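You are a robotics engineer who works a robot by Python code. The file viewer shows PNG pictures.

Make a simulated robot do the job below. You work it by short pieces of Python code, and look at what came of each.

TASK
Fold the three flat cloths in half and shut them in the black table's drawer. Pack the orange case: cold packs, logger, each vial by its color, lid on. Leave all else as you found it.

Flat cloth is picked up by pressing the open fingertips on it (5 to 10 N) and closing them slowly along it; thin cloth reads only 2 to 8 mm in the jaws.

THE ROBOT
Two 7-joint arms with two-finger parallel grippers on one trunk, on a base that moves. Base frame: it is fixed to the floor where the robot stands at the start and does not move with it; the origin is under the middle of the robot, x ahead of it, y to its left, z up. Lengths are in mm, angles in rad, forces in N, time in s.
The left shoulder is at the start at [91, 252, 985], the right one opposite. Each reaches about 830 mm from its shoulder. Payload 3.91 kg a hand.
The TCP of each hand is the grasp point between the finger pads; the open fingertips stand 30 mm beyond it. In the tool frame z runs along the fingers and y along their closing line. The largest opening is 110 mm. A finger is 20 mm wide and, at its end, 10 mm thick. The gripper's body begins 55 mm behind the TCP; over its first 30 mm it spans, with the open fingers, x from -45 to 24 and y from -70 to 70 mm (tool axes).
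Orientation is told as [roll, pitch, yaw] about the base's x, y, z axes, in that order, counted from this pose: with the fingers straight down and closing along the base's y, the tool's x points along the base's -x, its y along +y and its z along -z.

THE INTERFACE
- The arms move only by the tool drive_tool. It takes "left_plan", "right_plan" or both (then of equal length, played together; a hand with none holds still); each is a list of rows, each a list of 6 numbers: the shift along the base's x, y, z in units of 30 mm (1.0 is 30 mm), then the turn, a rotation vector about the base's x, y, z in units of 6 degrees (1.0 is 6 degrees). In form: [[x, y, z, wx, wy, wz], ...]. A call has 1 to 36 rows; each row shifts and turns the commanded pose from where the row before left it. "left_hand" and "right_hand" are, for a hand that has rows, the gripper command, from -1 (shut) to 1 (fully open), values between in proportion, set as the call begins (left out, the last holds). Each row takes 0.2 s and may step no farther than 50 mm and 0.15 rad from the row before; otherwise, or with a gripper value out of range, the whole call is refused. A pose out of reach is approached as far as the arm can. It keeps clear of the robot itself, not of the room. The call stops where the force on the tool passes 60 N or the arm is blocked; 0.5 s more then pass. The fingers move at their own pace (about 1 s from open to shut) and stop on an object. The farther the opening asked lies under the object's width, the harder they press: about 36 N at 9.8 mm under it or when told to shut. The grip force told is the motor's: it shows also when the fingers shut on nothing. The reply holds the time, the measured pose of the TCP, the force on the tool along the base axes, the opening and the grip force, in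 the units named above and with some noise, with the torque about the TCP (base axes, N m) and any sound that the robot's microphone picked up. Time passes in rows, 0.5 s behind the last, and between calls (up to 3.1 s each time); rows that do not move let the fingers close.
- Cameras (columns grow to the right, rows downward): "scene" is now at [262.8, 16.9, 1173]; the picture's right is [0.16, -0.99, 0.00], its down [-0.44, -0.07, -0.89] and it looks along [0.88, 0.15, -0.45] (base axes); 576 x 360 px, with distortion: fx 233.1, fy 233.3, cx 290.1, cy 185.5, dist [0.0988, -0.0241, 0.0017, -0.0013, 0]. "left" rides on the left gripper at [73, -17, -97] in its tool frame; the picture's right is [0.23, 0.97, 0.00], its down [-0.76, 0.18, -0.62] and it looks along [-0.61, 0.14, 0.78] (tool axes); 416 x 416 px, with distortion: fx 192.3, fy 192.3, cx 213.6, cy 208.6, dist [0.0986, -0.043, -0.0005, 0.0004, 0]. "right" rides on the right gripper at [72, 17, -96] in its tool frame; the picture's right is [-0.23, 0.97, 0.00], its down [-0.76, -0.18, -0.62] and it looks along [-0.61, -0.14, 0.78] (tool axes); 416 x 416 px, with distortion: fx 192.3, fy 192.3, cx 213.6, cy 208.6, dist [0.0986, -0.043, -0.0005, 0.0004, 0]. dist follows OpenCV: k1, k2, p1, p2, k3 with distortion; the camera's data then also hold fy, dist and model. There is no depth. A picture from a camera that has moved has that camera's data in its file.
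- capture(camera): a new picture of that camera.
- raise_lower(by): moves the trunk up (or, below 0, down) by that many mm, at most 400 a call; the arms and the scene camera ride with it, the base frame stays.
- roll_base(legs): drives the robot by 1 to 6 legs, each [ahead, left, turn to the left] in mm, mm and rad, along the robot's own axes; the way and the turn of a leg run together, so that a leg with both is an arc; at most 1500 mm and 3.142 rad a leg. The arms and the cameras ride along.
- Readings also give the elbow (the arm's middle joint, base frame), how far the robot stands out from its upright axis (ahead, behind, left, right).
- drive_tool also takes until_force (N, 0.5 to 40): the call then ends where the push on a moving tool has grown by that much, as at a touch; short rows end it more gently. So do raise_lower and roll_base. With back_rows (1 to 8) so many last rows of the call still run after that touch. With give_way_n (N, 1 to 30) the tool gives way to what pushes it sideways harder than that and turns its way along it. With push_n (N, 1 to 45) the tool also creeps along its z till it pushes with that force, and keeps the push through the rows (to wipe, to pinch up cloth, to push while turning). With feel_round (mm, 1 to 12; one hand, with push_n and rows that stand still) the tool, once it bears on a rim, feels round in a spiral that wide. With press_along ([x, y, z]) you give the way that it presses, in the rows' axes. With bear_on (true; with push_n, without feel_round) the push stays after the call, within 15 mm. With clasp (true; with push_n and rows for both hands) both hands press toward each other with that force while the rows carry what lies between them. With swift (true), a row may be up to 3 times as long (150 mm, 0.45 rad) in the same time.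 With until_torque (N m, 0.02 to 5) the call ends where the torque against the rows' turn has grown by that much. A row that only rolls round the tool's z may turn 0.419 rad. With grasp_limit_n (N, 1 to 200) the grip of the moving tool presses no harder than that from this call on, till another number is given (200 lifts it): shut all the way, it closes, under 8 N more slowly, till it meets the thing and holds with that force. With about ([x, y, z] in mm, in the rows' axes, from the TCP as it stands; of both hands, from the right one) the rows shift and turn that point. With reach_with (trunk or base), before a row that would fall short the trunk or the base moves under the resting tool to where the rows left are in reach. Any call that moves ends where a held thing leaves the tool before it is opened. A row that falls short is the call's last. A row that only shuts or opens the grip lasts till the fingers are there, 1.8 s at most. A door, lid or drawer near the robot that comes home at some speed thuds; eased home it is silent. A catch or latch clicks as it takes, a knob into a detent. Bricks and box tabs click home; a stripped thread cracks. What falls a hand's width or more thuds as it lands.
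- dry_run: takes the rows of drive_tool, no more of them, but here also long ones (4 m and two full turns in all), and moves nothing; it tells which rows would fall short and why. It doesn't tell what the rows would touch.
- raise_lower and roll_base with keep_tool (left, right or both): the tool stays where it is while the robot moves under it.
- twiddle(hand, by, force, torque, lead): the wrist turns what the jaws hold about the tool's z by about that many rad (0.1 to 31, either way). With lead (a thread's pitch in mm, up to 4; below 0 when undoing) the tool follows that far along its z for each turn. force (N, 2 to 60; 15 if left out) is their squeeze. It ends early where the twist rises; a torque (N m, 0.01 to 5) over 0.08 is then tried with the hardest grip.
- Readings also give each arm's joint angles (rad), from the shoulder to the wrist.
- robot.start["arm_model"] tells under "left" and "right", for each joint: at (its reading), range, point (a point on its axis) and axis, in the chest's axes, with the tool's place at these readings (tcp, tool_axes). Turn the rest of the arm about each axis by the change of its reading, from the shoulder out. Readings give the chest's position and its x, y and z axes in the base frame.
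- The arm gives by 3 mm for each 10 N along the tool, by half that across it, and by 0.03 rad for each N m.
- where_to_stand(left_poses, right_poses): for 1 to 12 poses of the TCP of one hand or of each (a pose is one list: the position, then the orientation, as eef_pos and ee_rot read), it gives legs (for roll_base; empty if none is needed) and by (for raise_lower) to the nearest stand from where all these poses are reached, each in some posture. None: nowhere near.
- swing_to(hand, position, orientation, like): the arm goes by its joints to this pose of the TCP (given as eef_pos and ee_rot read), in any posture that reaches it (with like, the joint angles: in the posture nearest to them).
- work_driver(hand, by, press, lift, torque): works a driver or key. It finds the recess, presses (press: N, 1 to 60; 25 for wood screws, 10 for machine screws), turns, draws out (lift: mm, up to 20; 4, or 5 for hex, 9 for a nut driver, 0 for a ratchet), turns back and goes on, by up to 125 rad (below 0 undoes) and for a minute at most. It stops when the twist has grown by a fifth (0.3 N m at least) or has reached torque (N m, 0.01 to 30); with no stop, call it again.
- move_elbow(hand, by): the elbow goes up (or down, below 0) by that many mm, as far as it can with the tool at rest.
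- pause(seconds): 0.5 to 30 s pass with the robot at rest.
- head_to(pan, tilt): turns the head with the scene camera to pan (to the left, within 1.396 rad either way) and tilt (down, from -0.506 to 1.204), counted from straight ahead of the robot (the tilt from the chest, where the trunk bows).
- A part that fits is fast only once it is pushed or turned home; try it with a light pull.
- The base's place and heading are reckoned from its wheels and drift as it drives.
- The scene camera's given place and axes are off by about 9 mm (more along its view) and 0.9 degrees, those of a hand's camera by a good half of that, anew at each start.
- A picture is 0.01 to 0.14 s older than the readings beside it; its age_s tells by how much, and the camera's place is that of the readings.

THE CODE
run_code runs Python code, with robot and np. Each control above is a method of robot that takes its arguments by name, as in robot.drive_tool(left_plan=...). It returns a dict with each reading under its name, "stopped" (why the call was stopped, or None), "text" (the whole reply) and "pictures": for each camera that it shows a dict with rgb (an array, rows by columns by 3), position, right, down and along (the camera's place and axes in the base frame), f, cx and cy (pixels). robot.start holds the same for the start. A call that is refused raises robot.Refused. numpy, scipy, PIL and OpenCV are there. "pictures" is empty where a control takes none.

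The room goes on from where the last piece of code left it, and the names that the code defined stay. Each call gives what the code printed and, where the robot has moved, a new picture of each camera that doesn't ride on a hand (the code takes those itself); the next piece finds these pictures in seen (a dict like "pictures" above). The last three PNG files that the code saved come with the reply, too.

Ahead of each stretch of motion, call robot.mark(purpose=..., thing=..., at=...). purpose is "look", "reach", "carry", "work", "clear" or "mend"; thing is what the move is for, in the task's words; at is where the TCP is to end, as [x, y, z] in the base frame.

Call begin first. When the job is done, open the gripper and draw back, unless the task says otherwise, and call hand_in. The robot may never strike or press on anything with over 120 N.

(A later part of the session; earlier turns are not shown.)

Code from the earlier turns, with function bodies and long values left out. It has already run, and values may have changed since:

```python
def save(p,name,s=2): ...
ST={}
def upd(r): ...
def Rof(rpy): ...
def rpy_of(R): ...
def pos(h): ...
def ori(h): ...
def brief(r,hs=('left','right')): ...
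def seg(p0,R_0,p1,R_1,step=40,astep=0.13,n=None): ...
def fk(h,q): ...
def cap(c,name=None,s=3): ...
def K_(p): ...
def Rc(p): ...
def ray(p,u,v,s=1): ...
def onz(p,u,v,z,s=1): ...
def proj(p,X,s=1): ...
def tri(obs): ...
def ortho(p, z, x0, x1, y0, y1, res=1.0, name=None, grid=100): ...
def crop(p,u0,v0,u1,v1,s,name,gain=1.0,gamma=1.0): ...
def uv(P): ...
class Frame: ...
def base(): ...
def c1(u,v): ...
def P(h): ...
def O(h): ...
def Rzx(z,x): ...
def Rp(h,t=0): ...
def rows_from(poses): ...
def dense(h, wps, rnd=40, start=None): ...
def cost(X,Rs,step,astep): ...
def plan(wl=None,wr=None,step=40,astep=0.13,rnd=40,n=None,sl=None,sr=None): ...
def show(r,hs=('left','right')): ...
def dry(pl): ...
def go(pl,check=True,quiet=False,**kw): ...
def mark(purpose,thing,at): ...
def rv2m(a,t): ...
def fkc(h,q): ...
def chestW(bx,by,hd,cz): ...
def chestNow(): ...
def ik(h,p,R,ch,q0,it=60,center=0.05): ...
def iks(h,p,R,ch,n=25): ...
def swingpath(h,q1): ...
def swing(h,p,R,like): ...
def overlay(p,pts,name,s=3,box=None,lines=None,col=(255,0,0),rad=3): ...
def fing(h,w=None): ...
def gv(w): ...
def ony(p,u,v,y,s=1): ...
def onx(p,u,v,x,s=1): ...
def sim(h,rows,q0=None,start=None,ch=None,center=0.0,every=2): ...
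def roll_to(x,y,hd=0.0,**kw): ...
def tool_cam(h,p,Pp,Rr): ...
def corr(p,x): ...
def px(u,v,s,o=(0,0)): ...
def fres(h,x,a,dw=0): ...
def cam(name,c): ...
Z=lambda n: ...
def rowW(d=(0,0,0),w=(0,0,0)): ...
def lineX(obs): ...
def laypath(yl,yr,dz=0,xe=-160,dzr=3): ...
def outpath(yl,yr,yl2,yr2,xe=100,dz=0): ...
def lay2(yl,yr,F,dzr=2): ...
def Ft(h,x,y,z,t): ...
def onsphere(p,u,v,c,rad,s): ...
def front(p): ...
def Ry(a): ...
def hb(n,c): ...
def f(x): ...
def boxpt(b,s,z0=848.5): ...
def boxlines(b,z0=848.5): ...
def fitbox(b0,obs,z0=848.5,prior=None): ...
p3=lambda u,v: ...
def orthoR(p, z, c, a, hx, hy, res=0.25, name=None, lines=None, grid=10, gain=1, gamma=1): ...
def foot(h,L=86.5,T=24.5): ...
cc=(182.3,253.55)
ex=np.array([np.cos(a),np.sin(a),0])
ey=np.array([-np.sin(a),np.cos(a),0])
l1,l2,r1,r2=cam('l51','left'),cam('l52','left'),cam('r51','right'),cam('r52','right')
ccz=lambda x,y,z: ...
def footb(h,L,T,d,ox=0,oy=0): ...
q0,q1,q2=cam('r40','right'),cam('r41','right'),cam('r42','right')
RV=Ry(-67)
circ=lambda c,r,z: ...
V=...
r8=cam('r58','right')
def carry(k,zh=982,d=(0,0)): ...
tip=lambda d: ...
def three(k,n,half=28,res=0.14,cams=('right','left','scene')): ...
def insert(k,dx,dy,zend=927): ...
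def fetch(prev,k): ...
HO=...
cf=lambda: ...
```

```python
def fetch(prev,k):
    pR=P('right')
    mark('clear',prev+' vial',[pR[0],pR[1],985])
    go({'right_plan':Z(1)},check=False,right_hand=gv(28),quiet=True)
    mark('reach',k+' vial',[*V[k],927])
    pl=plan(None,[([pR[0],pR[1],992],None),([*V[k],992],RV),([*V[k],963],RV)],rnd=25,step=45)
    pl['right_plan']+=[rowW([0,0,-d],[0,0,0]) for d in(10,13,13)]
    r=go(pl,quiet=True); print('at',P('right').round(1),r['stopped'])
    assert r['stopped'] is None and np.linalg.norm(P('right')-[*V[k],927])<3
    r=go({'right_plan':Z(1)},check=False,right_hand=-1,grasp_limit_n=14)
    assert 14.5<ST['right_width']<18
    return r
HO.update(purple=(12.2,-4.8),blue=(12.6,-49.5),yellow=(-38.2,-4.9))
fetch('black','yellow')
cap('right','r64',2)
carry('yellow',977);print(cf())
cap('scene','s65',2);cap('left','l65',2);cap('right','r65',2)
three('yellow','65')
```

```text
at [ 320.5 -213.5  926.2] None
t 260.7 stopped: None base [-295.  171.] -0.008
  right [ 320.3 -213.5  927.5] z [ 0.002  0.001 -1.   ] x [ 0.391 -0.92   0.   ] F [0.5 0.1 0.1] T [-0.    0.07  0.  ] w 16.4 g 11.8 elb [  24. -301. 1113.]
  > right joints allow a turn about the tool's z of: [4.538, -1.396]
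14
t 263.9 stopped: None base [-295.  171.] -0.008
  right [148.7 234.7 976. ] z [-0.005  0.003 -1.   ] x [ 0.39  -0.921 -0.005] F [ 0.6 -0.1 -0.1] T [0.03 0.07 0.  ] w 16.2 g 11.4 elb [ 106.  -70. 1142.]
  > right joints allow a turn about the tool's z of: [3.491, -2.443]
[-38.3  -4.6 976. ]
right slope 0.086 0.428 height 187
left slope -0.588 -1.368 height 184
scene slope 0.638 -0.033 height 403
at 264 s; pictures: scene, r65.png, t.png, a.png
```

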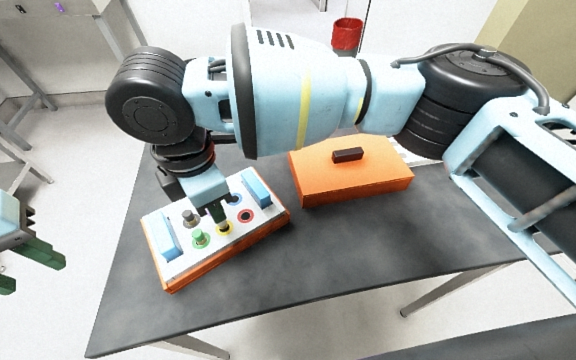

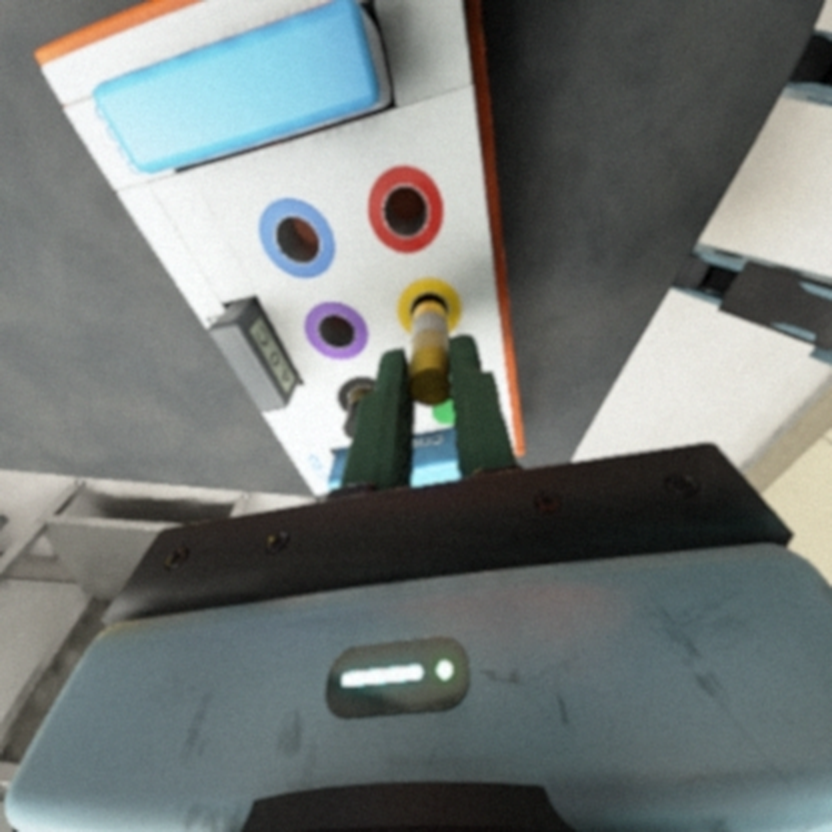

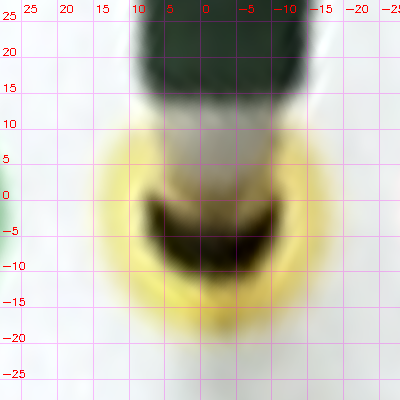

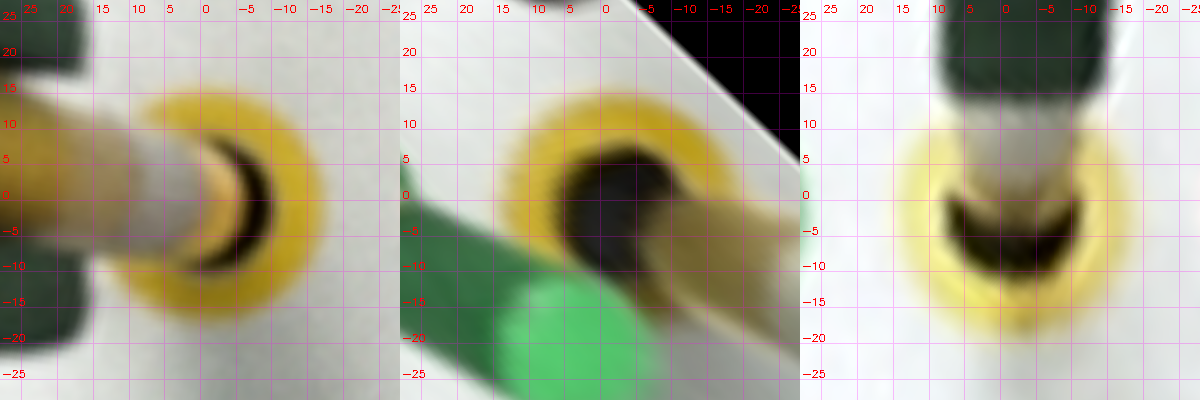

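```python
r=insert('yellow',0.1,-0.4); print(cf())
assert 932<P('right')[2]<936.5
fetch('yellow','purple')
cap('right','r66',2)
carry('purple',977);print(cf())
cap('scene','s67',2);cap('left','l67',2);cap('right','r67',2)
three('purple','67')
```

```text
t 266.5 stopped: stopped in row 6 (right hand): the force on the tool changed by as much as was asked; the commanded pose now lies on the row's line, as far along as the tool got base [-295.  171.] -0.008
  right [149.4 234.3 935. ] z [ 0.005  0.002 -1.   ] x [ 0.39  -0.921  0.   ] F [ 0.5 -0.2  0.5] T [0.04 0.   0.  ] w 16.2 g 11.6 elb [ 106.  -72. 1118.]
  > right joints allow a turn about the tool's z of: [3.491, -2.443]
  > stopped in row 6 (right hand): the force on the tool changed by as much as was asked; the commanded pose now lies on the row's line, as far along as the tool got
[-37.7  -5.2 935. ]
at [ 276.1 -294.4  926.7] None
t 272.0 stopped: None base [-295.  171.] -0.008
  right [ 275.6 -293.5  926.8] z [ 0.001 -0.003 -1.   ] x [ 0.391 -0.92   0.003] F [ 0.5 -0.1  0. ] T [ 0.02  0.06 -0.01] w 16.4 g 11.4 elb [ -28. -350. 1117.]
  > right joints allow a turn about the tool's z of: [4.712, -1.222]
15
t 275.5 stopped: None base [-295.  171.] -0.008
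  right [195.8 254.  976.8] z [-0.004  0.001 -1.   ] x [ 0.391 -0.921 -0.002] F [ 0.5 -0.5 -0.1] T [0.09 0.07 0.  ] w 16.4 g 11.2 elb [ 104.  -40. 1142.]
  > right joints allow a turn about the tool's z of: [3.491, -2.269]
[ 12.6  -4.7 976.8]
right slope 0.081 0.427 height 188
left slope -0.313 -1.368 height 184
scene slope 0.762 -0.034 height 404
at 275 s; pictures: scene, r67.png, t.png, a.png
```

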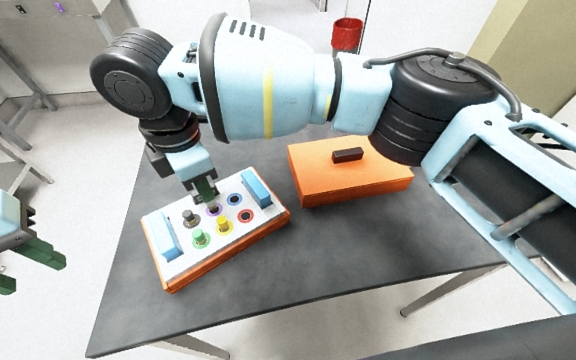

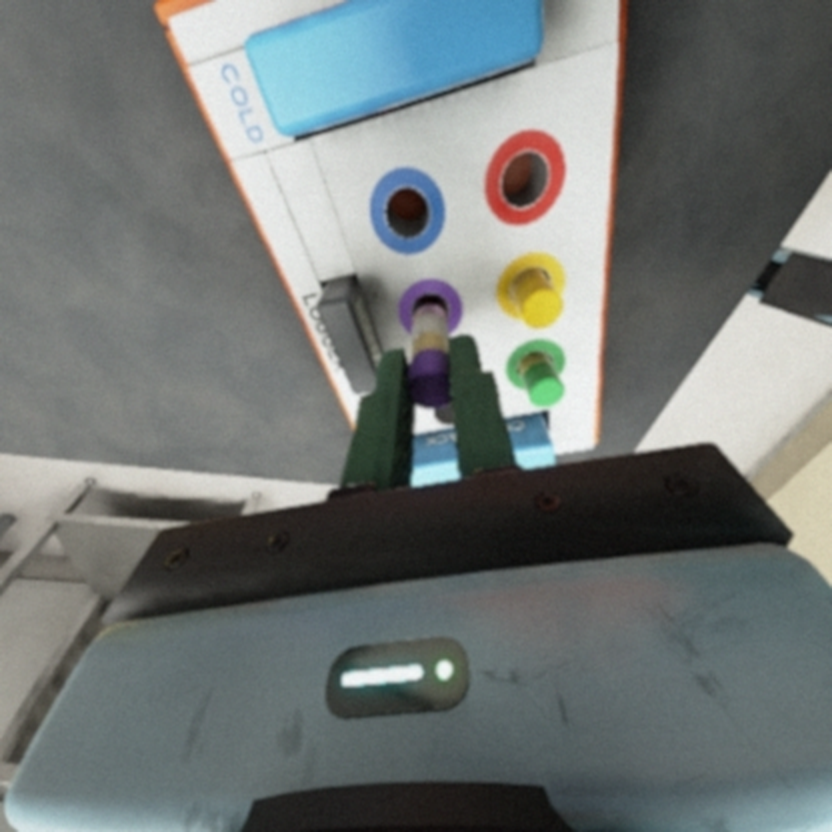

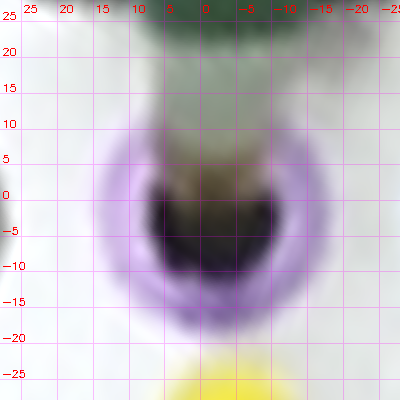

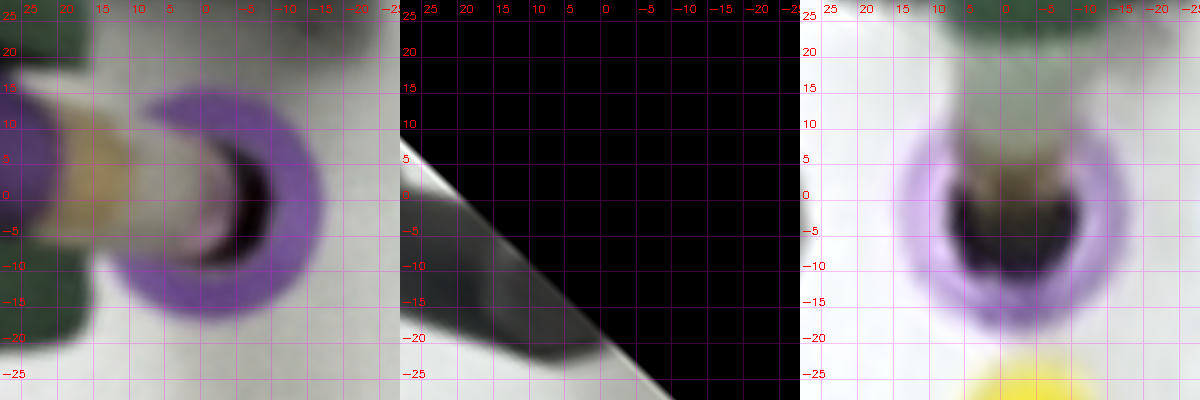

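```python
r=insert('purple',-0.4,-0.3); print(cf())
assert 932<P('right')[2]<936.5
HO.update(red=(-37.6,-49.8),blue=(12.6,-49.8))
fetch('purple','red')
cap('right','r68',2)
carry('red',977);print(cf())
cap('scene','s69',2);cap('left','l69',2);cap('right','r69',2)
three('red','69')
```

```text
t 278.1 stopped: stopped in row 7 (right hand): the force on the tool changed by as much as was asked; the commanded pose now lies on the row's line, as far along as the tool got base [-295.  171.] -0.008
  right [195.3 253.9 934.3] z [ 0.004 -0.002 -1.   ] x [ 0.391 -0.92   0.003] F [ 0.5 -0.   0.4] T [0.04 0.03 0.  ] w 16.2 g 11.2 elb [ 104.  -40. 1122.]
  > right joints allow a turn about the tool's z of: [3.665, -2.269]
  > stopped in row 7 (right hand): the force on the tool changed by as much as was asked; the commanded pose now lies on the row's line, as far along as the tool got
[ 12.1  -4.6 934.3]
at [ 276.5 -254.2  927.2] None
t 283.7 stopped: None base [-295.  171.] -0.008
  right [ 276.5 -254.1  927.1] z [-0.002 -0.006 -1.   ] x [ 0.392 -0.92   0.005] F [ 0.5 -0.2  0.1] T [0.05 0.06 0.01] w 16.2 g 12.4 elb [ -19. -342. 1118.]
  > right joints allow a turn about the tool's z of: [4.538, -1.396]
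13
t 286.8 stopped: None base [-295.  171.] -0.008
  right [165.3 192.8 977. ] z [ 0.001  0.006 -1.   ] x [ 0.392 -0.92  -0.005] F [0.4 0.  0. ] T [0.   0.06 0.  ] w 16.2 g 12.3 elb [ 105. -110. 1143.]
  > right joints allow a turn about the tool's z of: [3.491, -2.443]
[-38.8 -49.7 977. ]
right slope 0.095 0.428 height 187
left slope -0.584 -1.613 height 184
scene slope 0.638 -0.145 height 406
at 287 s; pictures: scene, r69.png, t.png, a.png
```

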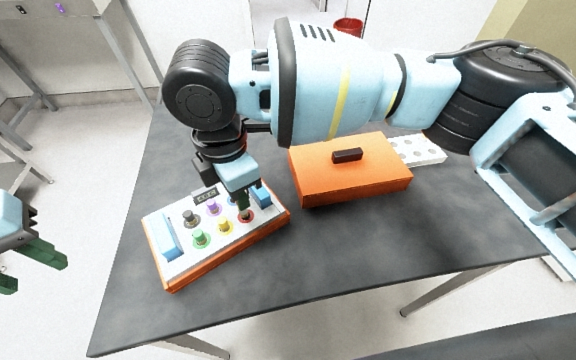

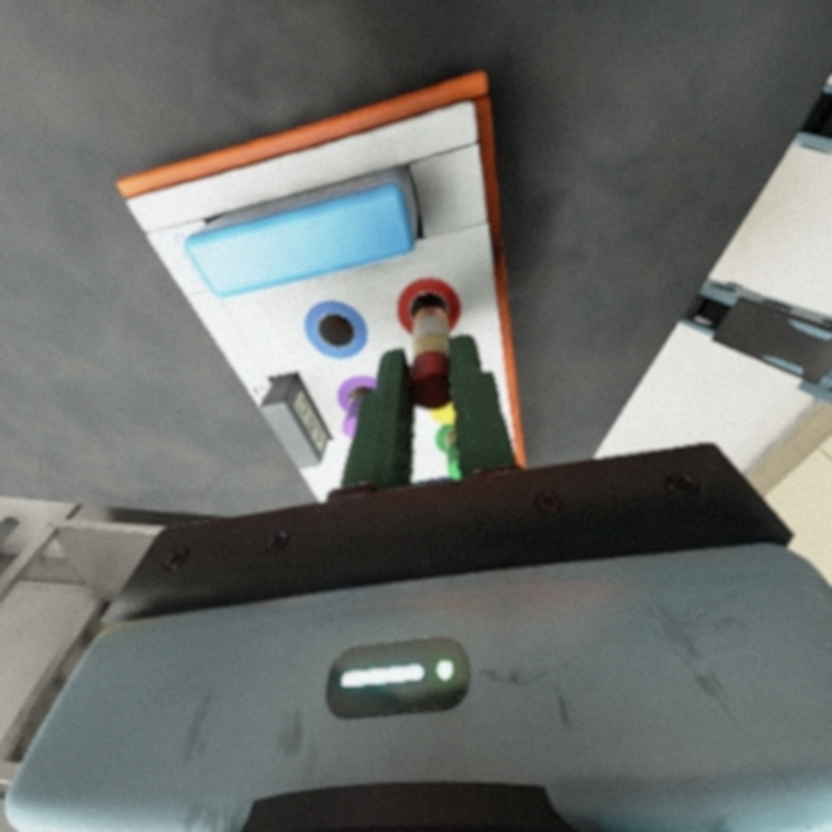

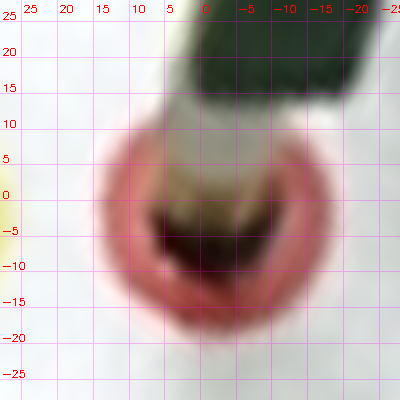

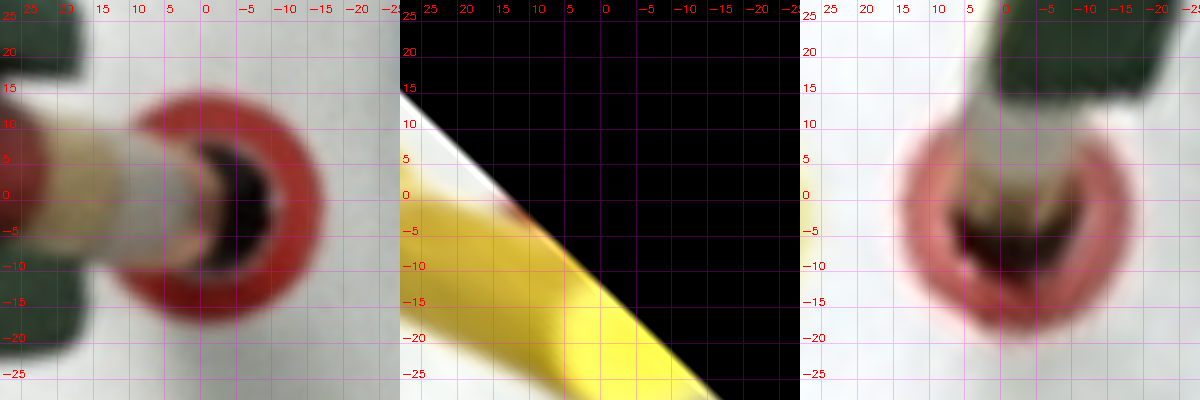

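```python
r=insert('red',0.9,-1.7); print(cf())
assert 932<P('right')[2]<936.5
fetch('red','blue')
cap('right','r70',2)
carry('blue',977);print(cf())
cap('scene','s71',2);cap('left','l71',2);cap('right','r71',2)
three('blue','71',cams=('right','scene'))
```

```text
t 289.4 stopped: stopped in row 7 (right hand): the force on the tool changed by as much as was asked; the commanded pose now lies on the row's line, as far along as the tool got base [-295.  171.] -0.008
  right [167.  192.4 934.5] z [-0.    -0.002 -1.   ] x [ 0.392 -0.92   0.002] F [ 0.8 -0.2  0.8] T [0.02 0.01 0.  ] w 16.2 g 11.5 elb [ 104. -109. 1119.]
  > right joints allow a turn about the tool's z of: [3.491, -2.443]
  > stopped in row 7 (right hand): the force on the tool changed by as much as was asked; the commanded pose now lies on the row's line, as far along as the tool got
[-37.4 -50.7 934.5]
at [ 320.4 -293.9  927.4] None
t 295.2 stopped: None base [-295.  171.] -0.008
  right [ 320.5 -293.7  927.3] z [-0.004 -0.002 -1.   ] x [ 0.386 -0.923  0.   ] F [0.  0.2 0.2] T [-0.02  0.01  0.01] w 16.4 g 11.6 elb [  13. -313. 1119.]
  > right joints allow a turn about the tool's z of: [4.712, -1.047]
15
t 298.8 stopped: None base [-295.  171.] -0.008
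  right [212.6 213.  976.1] z [ 0.004 -0.001 -1.   ] x [ 0.392 -0.92   0.002] F [ 0.7 -0.3 -0.2] T [0.03 0.1  0.  ] w 16.2 g 11.9 elb [ 106.  -76. 1143.]
  > right joints allow a turn about the tool's z of: [3.665, -2.269]
[ 12.5 -49.1 976.1]
right slope 0.09 0.423 height 187
scene slope 0.762 -0.147 height 406
at 299 s; pictures: scene, r71.png, t.png, a.png
```

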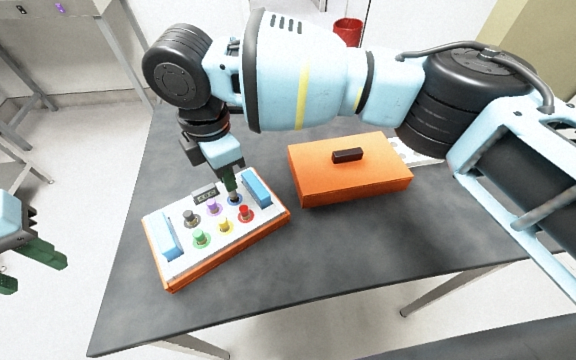

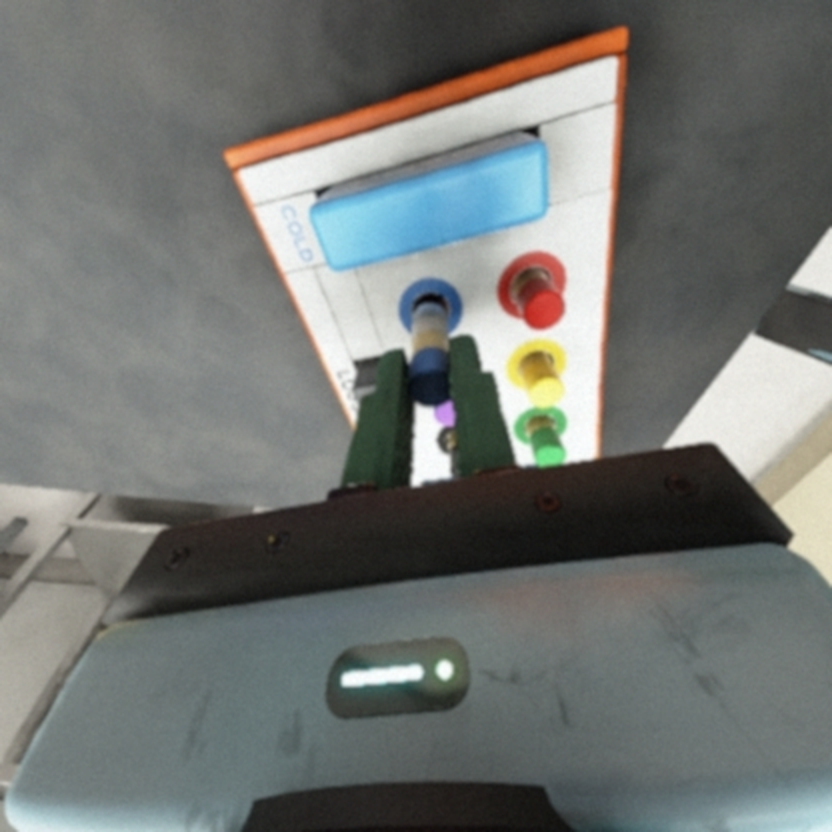

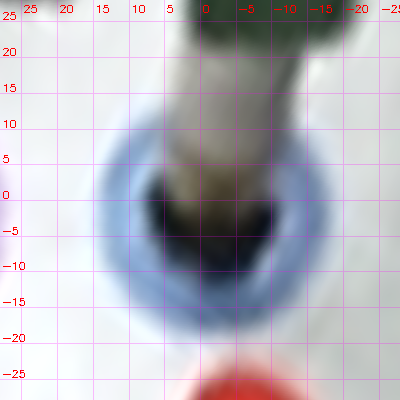

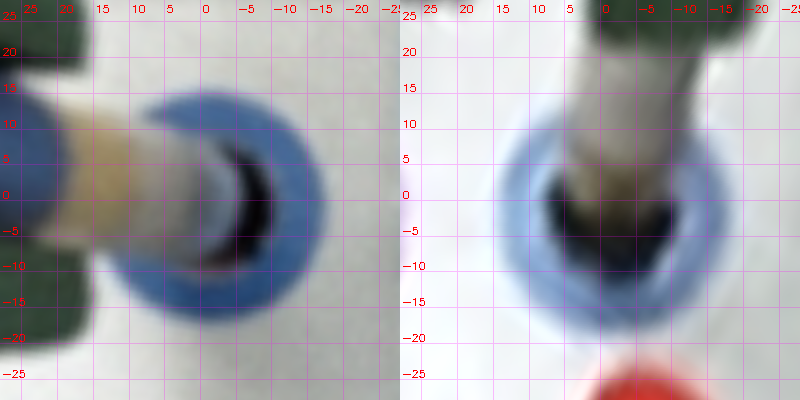

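```python
r=insert('blue',-0.5,-0.5); print(cf())
cap('scene','s72',2);cap('left','l72',2);cap('right','r72',2)
s7=cam('s57','scene')
crop(s7,280,122,422,215,8,'a'); crop(cam('s72','scene'),130,160,300,300,7,'b'); crop(cam('l72','left'),265,60,416,260,6,'c')
```

```text
t 301.3 stopped: stopped in row 7 (right hand): the force on the tool changed by as much as was asked; the commanded pose now lies on the row's line, as far along as the tool got base [-295.  171.] -0.008
  right [213.  212.1 934.9] z [-0.005  0.002 -1.   ] x [ 0.392 -0.92  -0.004] F [ 0.5 -0.   0.3] T [0.05 0.02 0.01] w 16.2 g 11.5 elb [ 105.  -78. 1119.]
  > right joints allow a turn about the tool's z of: [3.665, -2.269]
  > stopped in row 7 (right hand): the force on the tool changed by as much as was asked; the commanded pose now lies on the row's line, as far along as the tool got
[ 12.6 -50.  934.9]
at 301 s; pictures: scene, a.png, b.png, c.png
```

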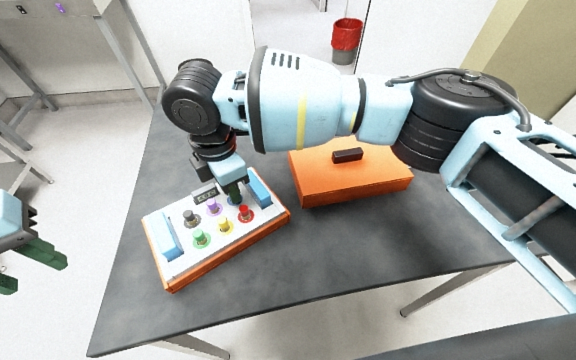

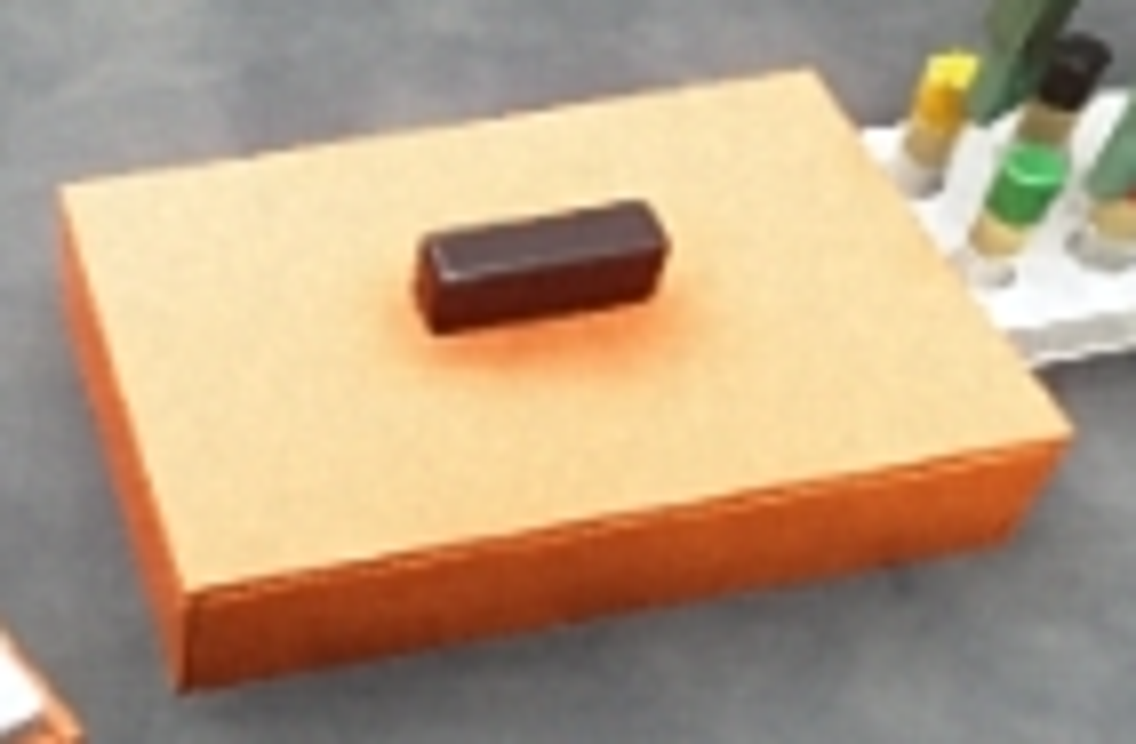

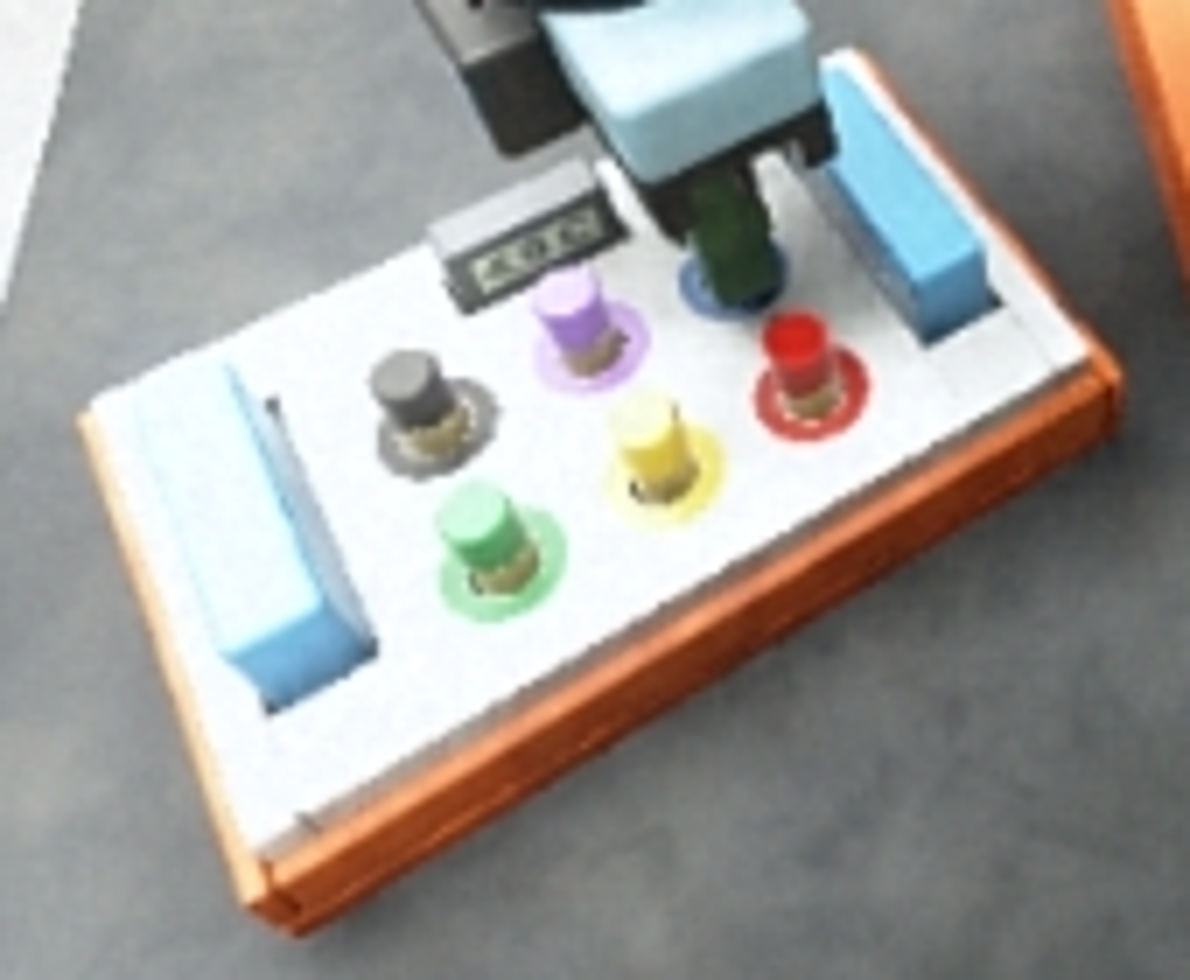

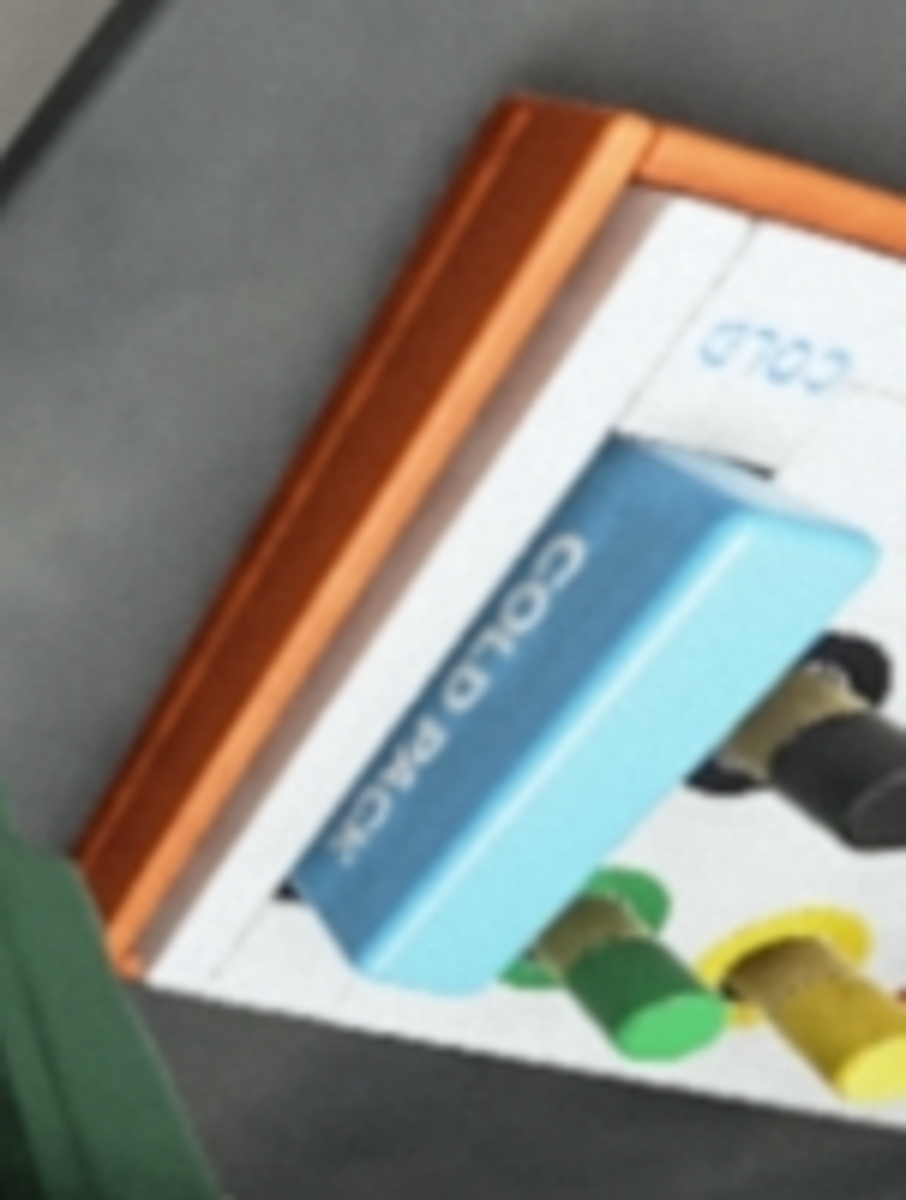

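```python
o=(280,122)
# box long axis angle 90 => +L = +Y (left), +T = -X (near)
obs=[(s7,(1,-1,1),px(58,188,8,o)),(s7,(-1,-1,1),px(812,66,8,o)),(s7,(-1,1,1),px(1075,434,8,o)),(s7,(1,1,1),px(187,594,8,o)),(s7,(1,1,0),px(180,696,8,o)),(s7,(-1,1,0),px(1008,540,8,o))]
lidS=fitbox(np.array([267,-53,90,255,165,51.]),obs,848.5)
obs=[(s7,(1,-1,1),px(418,234,8,o)),(s7,(-1,-1,1),px(648,197,8,o)),(s7,(-1,1,1),px(672,240,8,o)),(s7,(1,1,1),px(440,280,8,o)),(s7,(1,1,0),px(432,337,8,o)),(s7,(-1,1,0),px(655,297,8,o))]
knS=fitbox(np.array([267,-53,90,70,20,21.]),obs,848.5+lidS[5])
obs=[(q0,(-1,-1,1),px(13,180,2)),(q0,(-1,1,1),px(335,67,2)),(q0,(1,1,1),px(455,474,2)),(q0,(-1,1,0),px(350,80,2))]
lidR=fitbox(lidS,obs[:3],850,prior=(lidS[3:],0.5))
overlay(q0,None,'a',3,(0,0,300,270),boxlines(lidR,850)+boxlines(np.r_[lidR[:3],knS[3:]],850+lidR[5]))
overlay(r8,None,'b',4,(110,160,320,270),boxlines(lidR,850))
overlay(r2,None,'c',3,(250,0,416,260),boxlines(lidR,850))
```

```text
[267.2 -52.5  90.8 253.9 163.5  49.3] 0.46
[270.5 -54.1  91.   70.1  19.3  23. ] 0.27
[265.6 -52.8  90.9 253.9 163.5  49.2] 0.8
at 301 s; pictures: a.png, b.png, c.png
```

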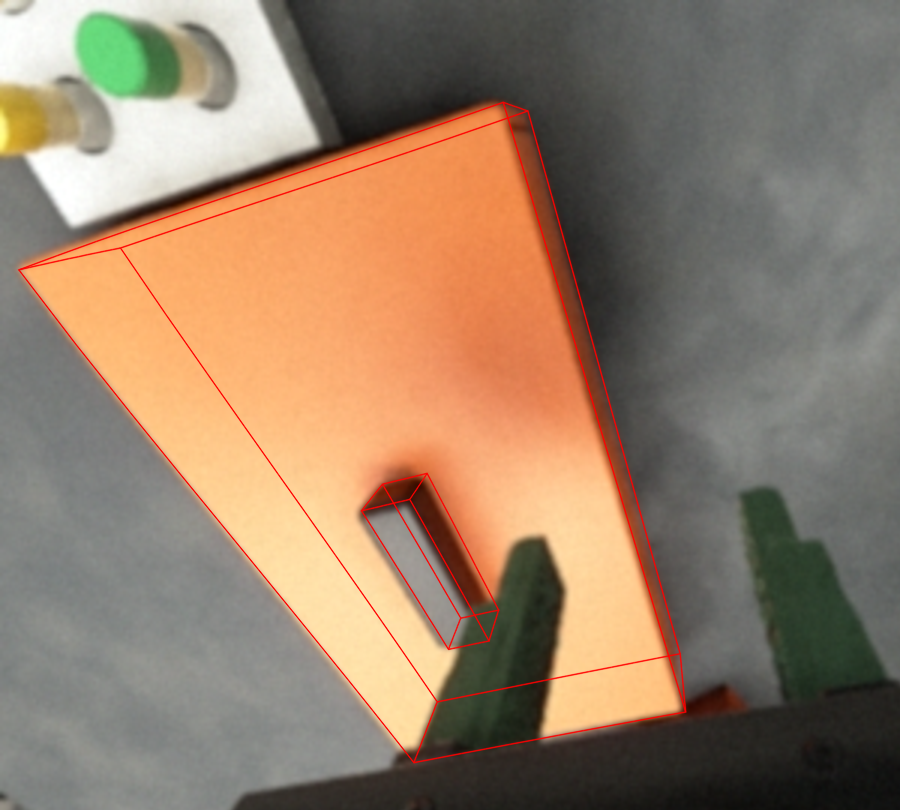

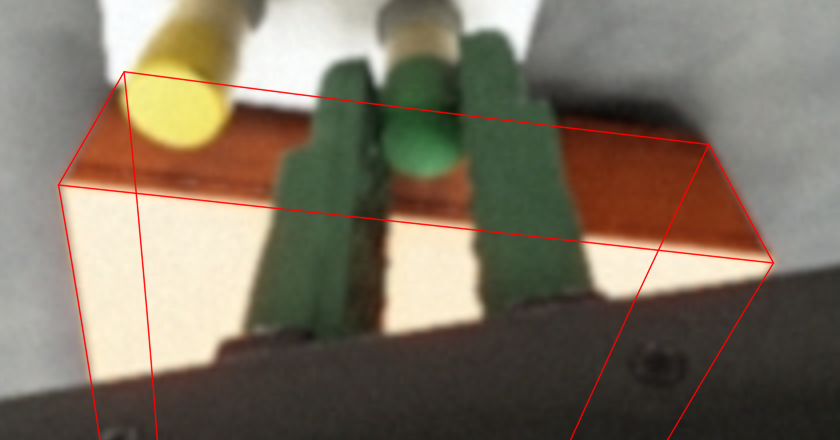

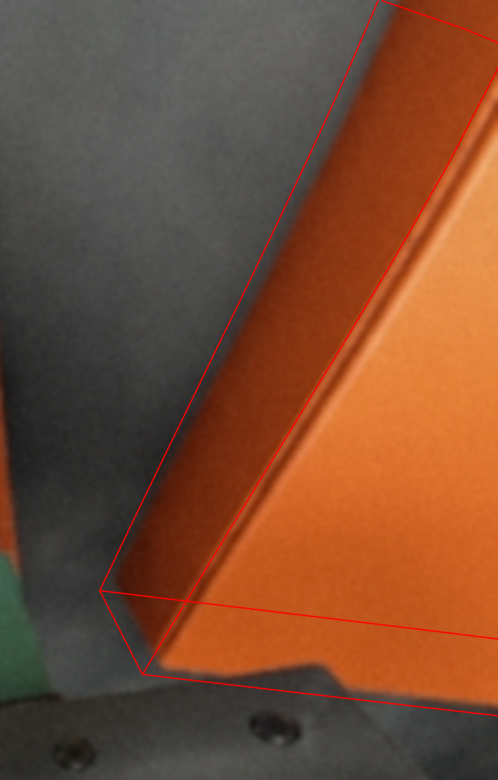

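```python
pR=P('right'); kn=np.array([266.5,-55.5])
mark('clear','blue vial',[pR[0],pR[1],985])
go({'right_plan':Z(1)},check=False,right_hand=gv(28),quiet=True)
pl=plan(None,[([pR[0],pR[1],992],None),([*kn,990],Ry(-89.1)),([*kn,966],Ry(-89.1))],rnd=25,step=40)
rows=pl['right_plan']; print(len(rows),np.round(rows[:3],2))
mark('reach','lid',[*kn,934])
go(pl)
cap('scene','s73',2);cap('right','r73',2)
p=cam('r73','right'); overlay(p,None,'a',3,None,boxlines(np.r_[kn,90.9,lidS[3:5],50.5],850)+boxlines(np.r_[kn,90.9,knS[3:]],900.5))
```

```text
9 [[ 0.01 -0.01  1.27  0.    0.    0.  ]
 [ 0.37 -0.82  0.63 -0.   -0.   -0.37]
 [ 0.53 -1.16 -0.01 -0.   -0.   -0.52]]
t 304.7 stopped: None base [-295.  171.] -0.008
  right [266.2 -55.7 966. ] z [ 0.004  0.    -1.   ] x [ 0.012 -1.    -0.   ] F [ 0.1 -0.2  0.3] T [0.04 0.01 0.01] w 28.2 g 0.1 elb [  46. -272. 1130.]
  > right joints allow a turn about the tool's z of: [3.665, -2.269]
at 305 s; pictures: scene, s73.png, r73.png, a.png
```

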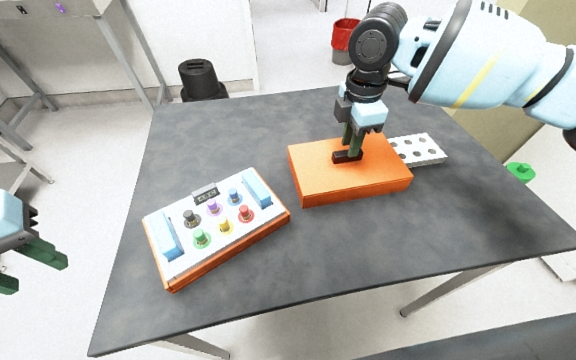

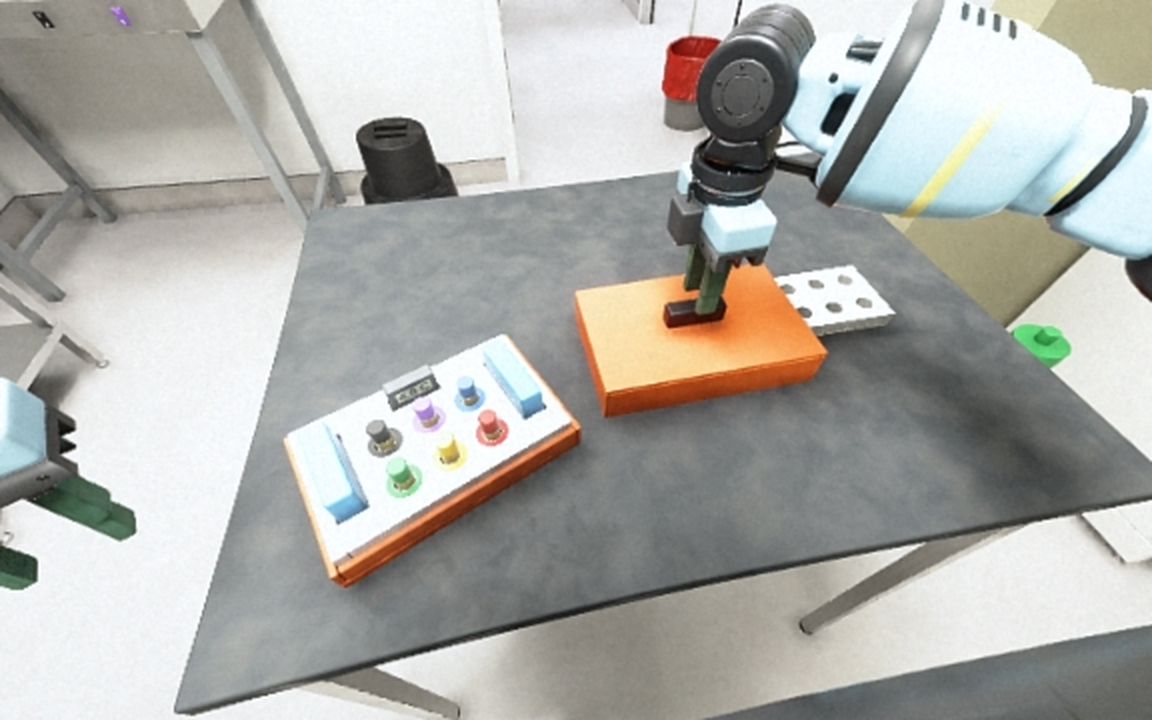

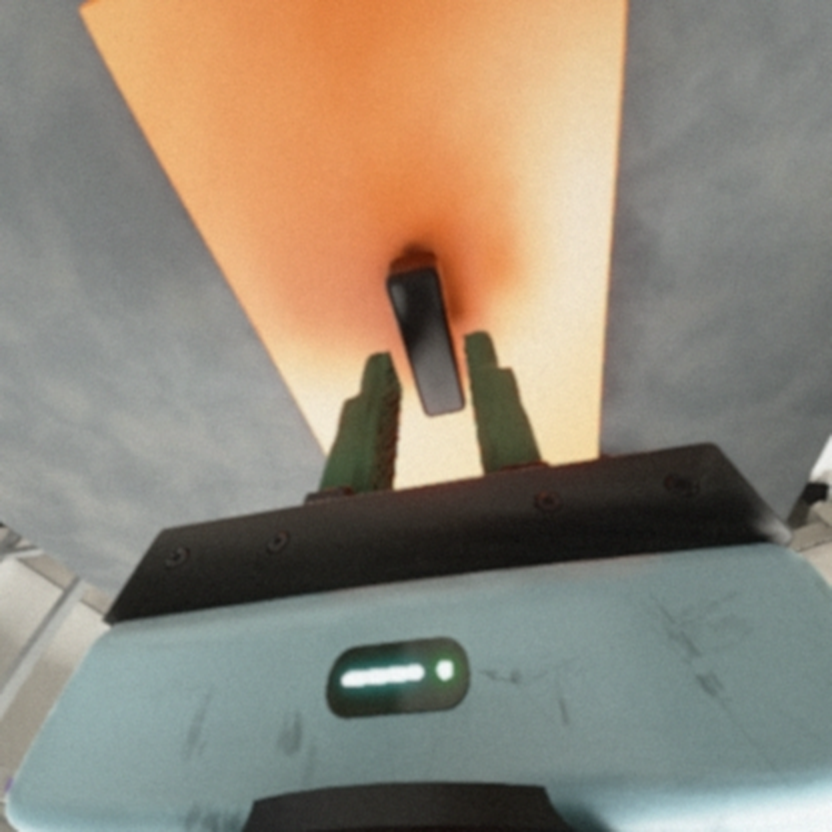

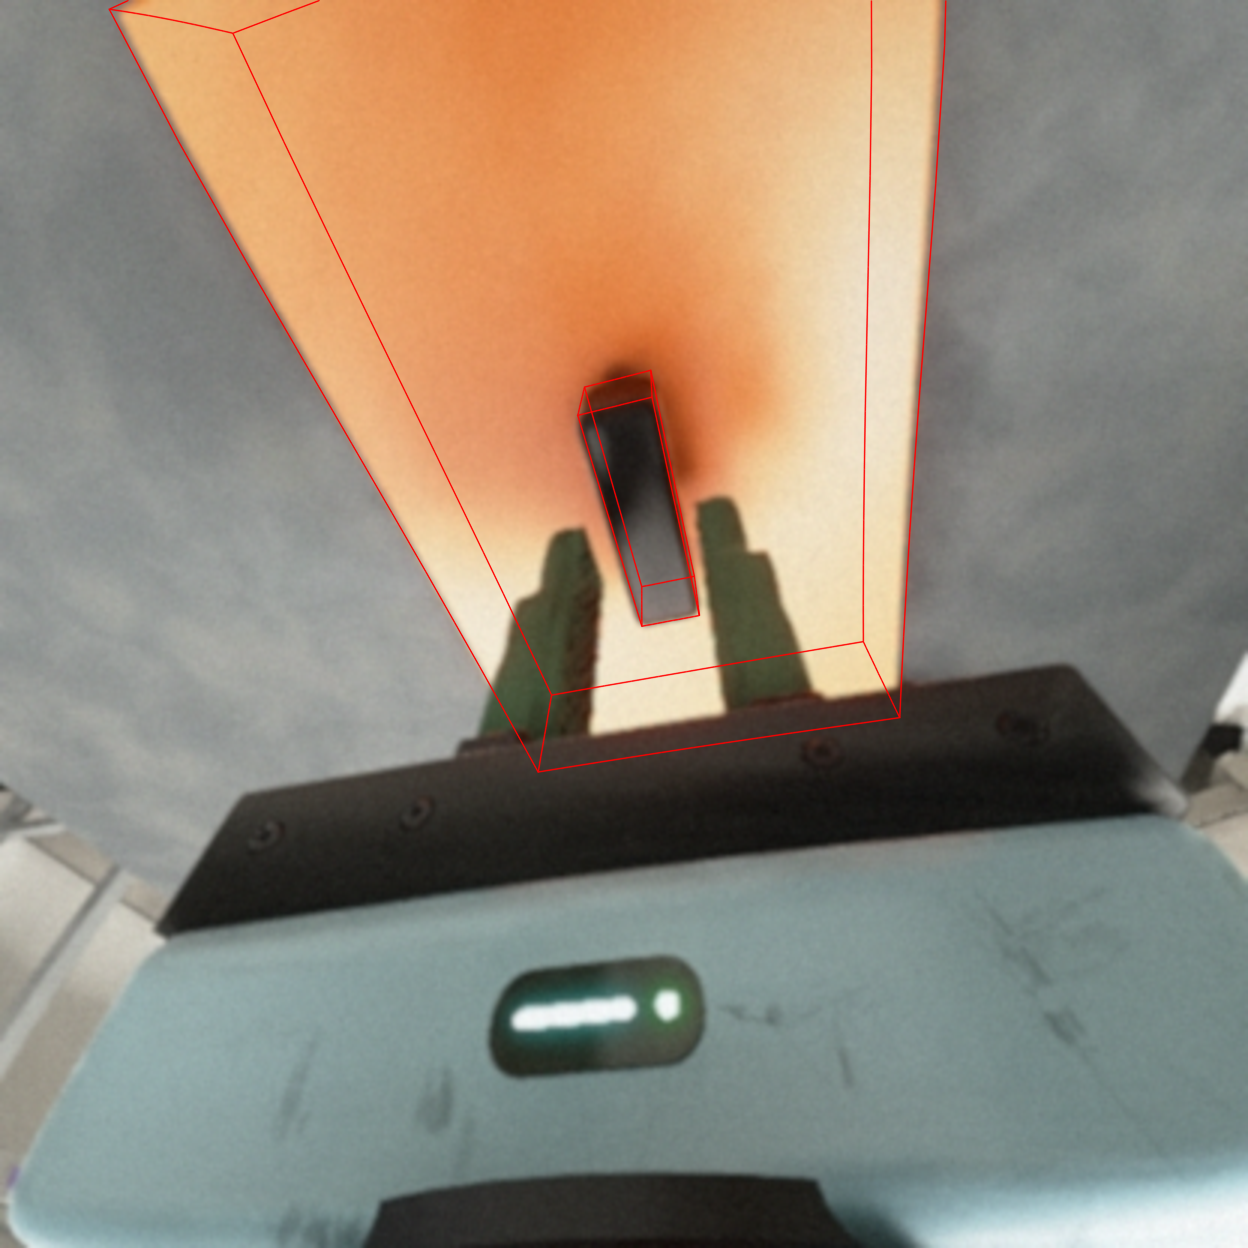

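```python
t=[266.5,-55.6,933.5]
go(plan(None,[(t,Ry(-89.1))],step=12),right_hand=gv(35),quiet=True)
go({'right_plan':Z(1)},check=False,right_hand=-1,grasp_limit_n=200)
cap('scene','s74',2);cap('right','r74',2)
p=cam('r74','right'); overlay(p,None,'a',3,None,boxlines(np.r_[kn,90.9,lidS[3:5],50.5],850)+boxlines(np.r_[kn,90.9,knS[3:]],900.5)+fing('right'))
# the case in right-hand coordinates from the vial pictures
orthoR(cam('r71','right'),895.5,cc,22.4,(-95,95),(-150,10),0.2,'b',grid=10)
orthoR(cam('r62','right'),895.5,cc,22.4,(-95,95),(-70,140),0.2,'c',grid=10)
```

```text
t 306.3 stopped: None base [-295.  171.] -0.008
  right [266.3 -55.9 933.4] z [ 0.005  0.    -1.   ] x [ 0.02 -1.   -0.  ] F [-0.  -0.9  0.6] T [ 0.09 -0.08 -0.01] w 21.6 g 36.1 elb [  45. -272. 1114.]
  > right joints allow a turn about the tool's z of: [3.665, -2.269]
at 306 s; pictures: scene, a.png, b.png, c.png
```

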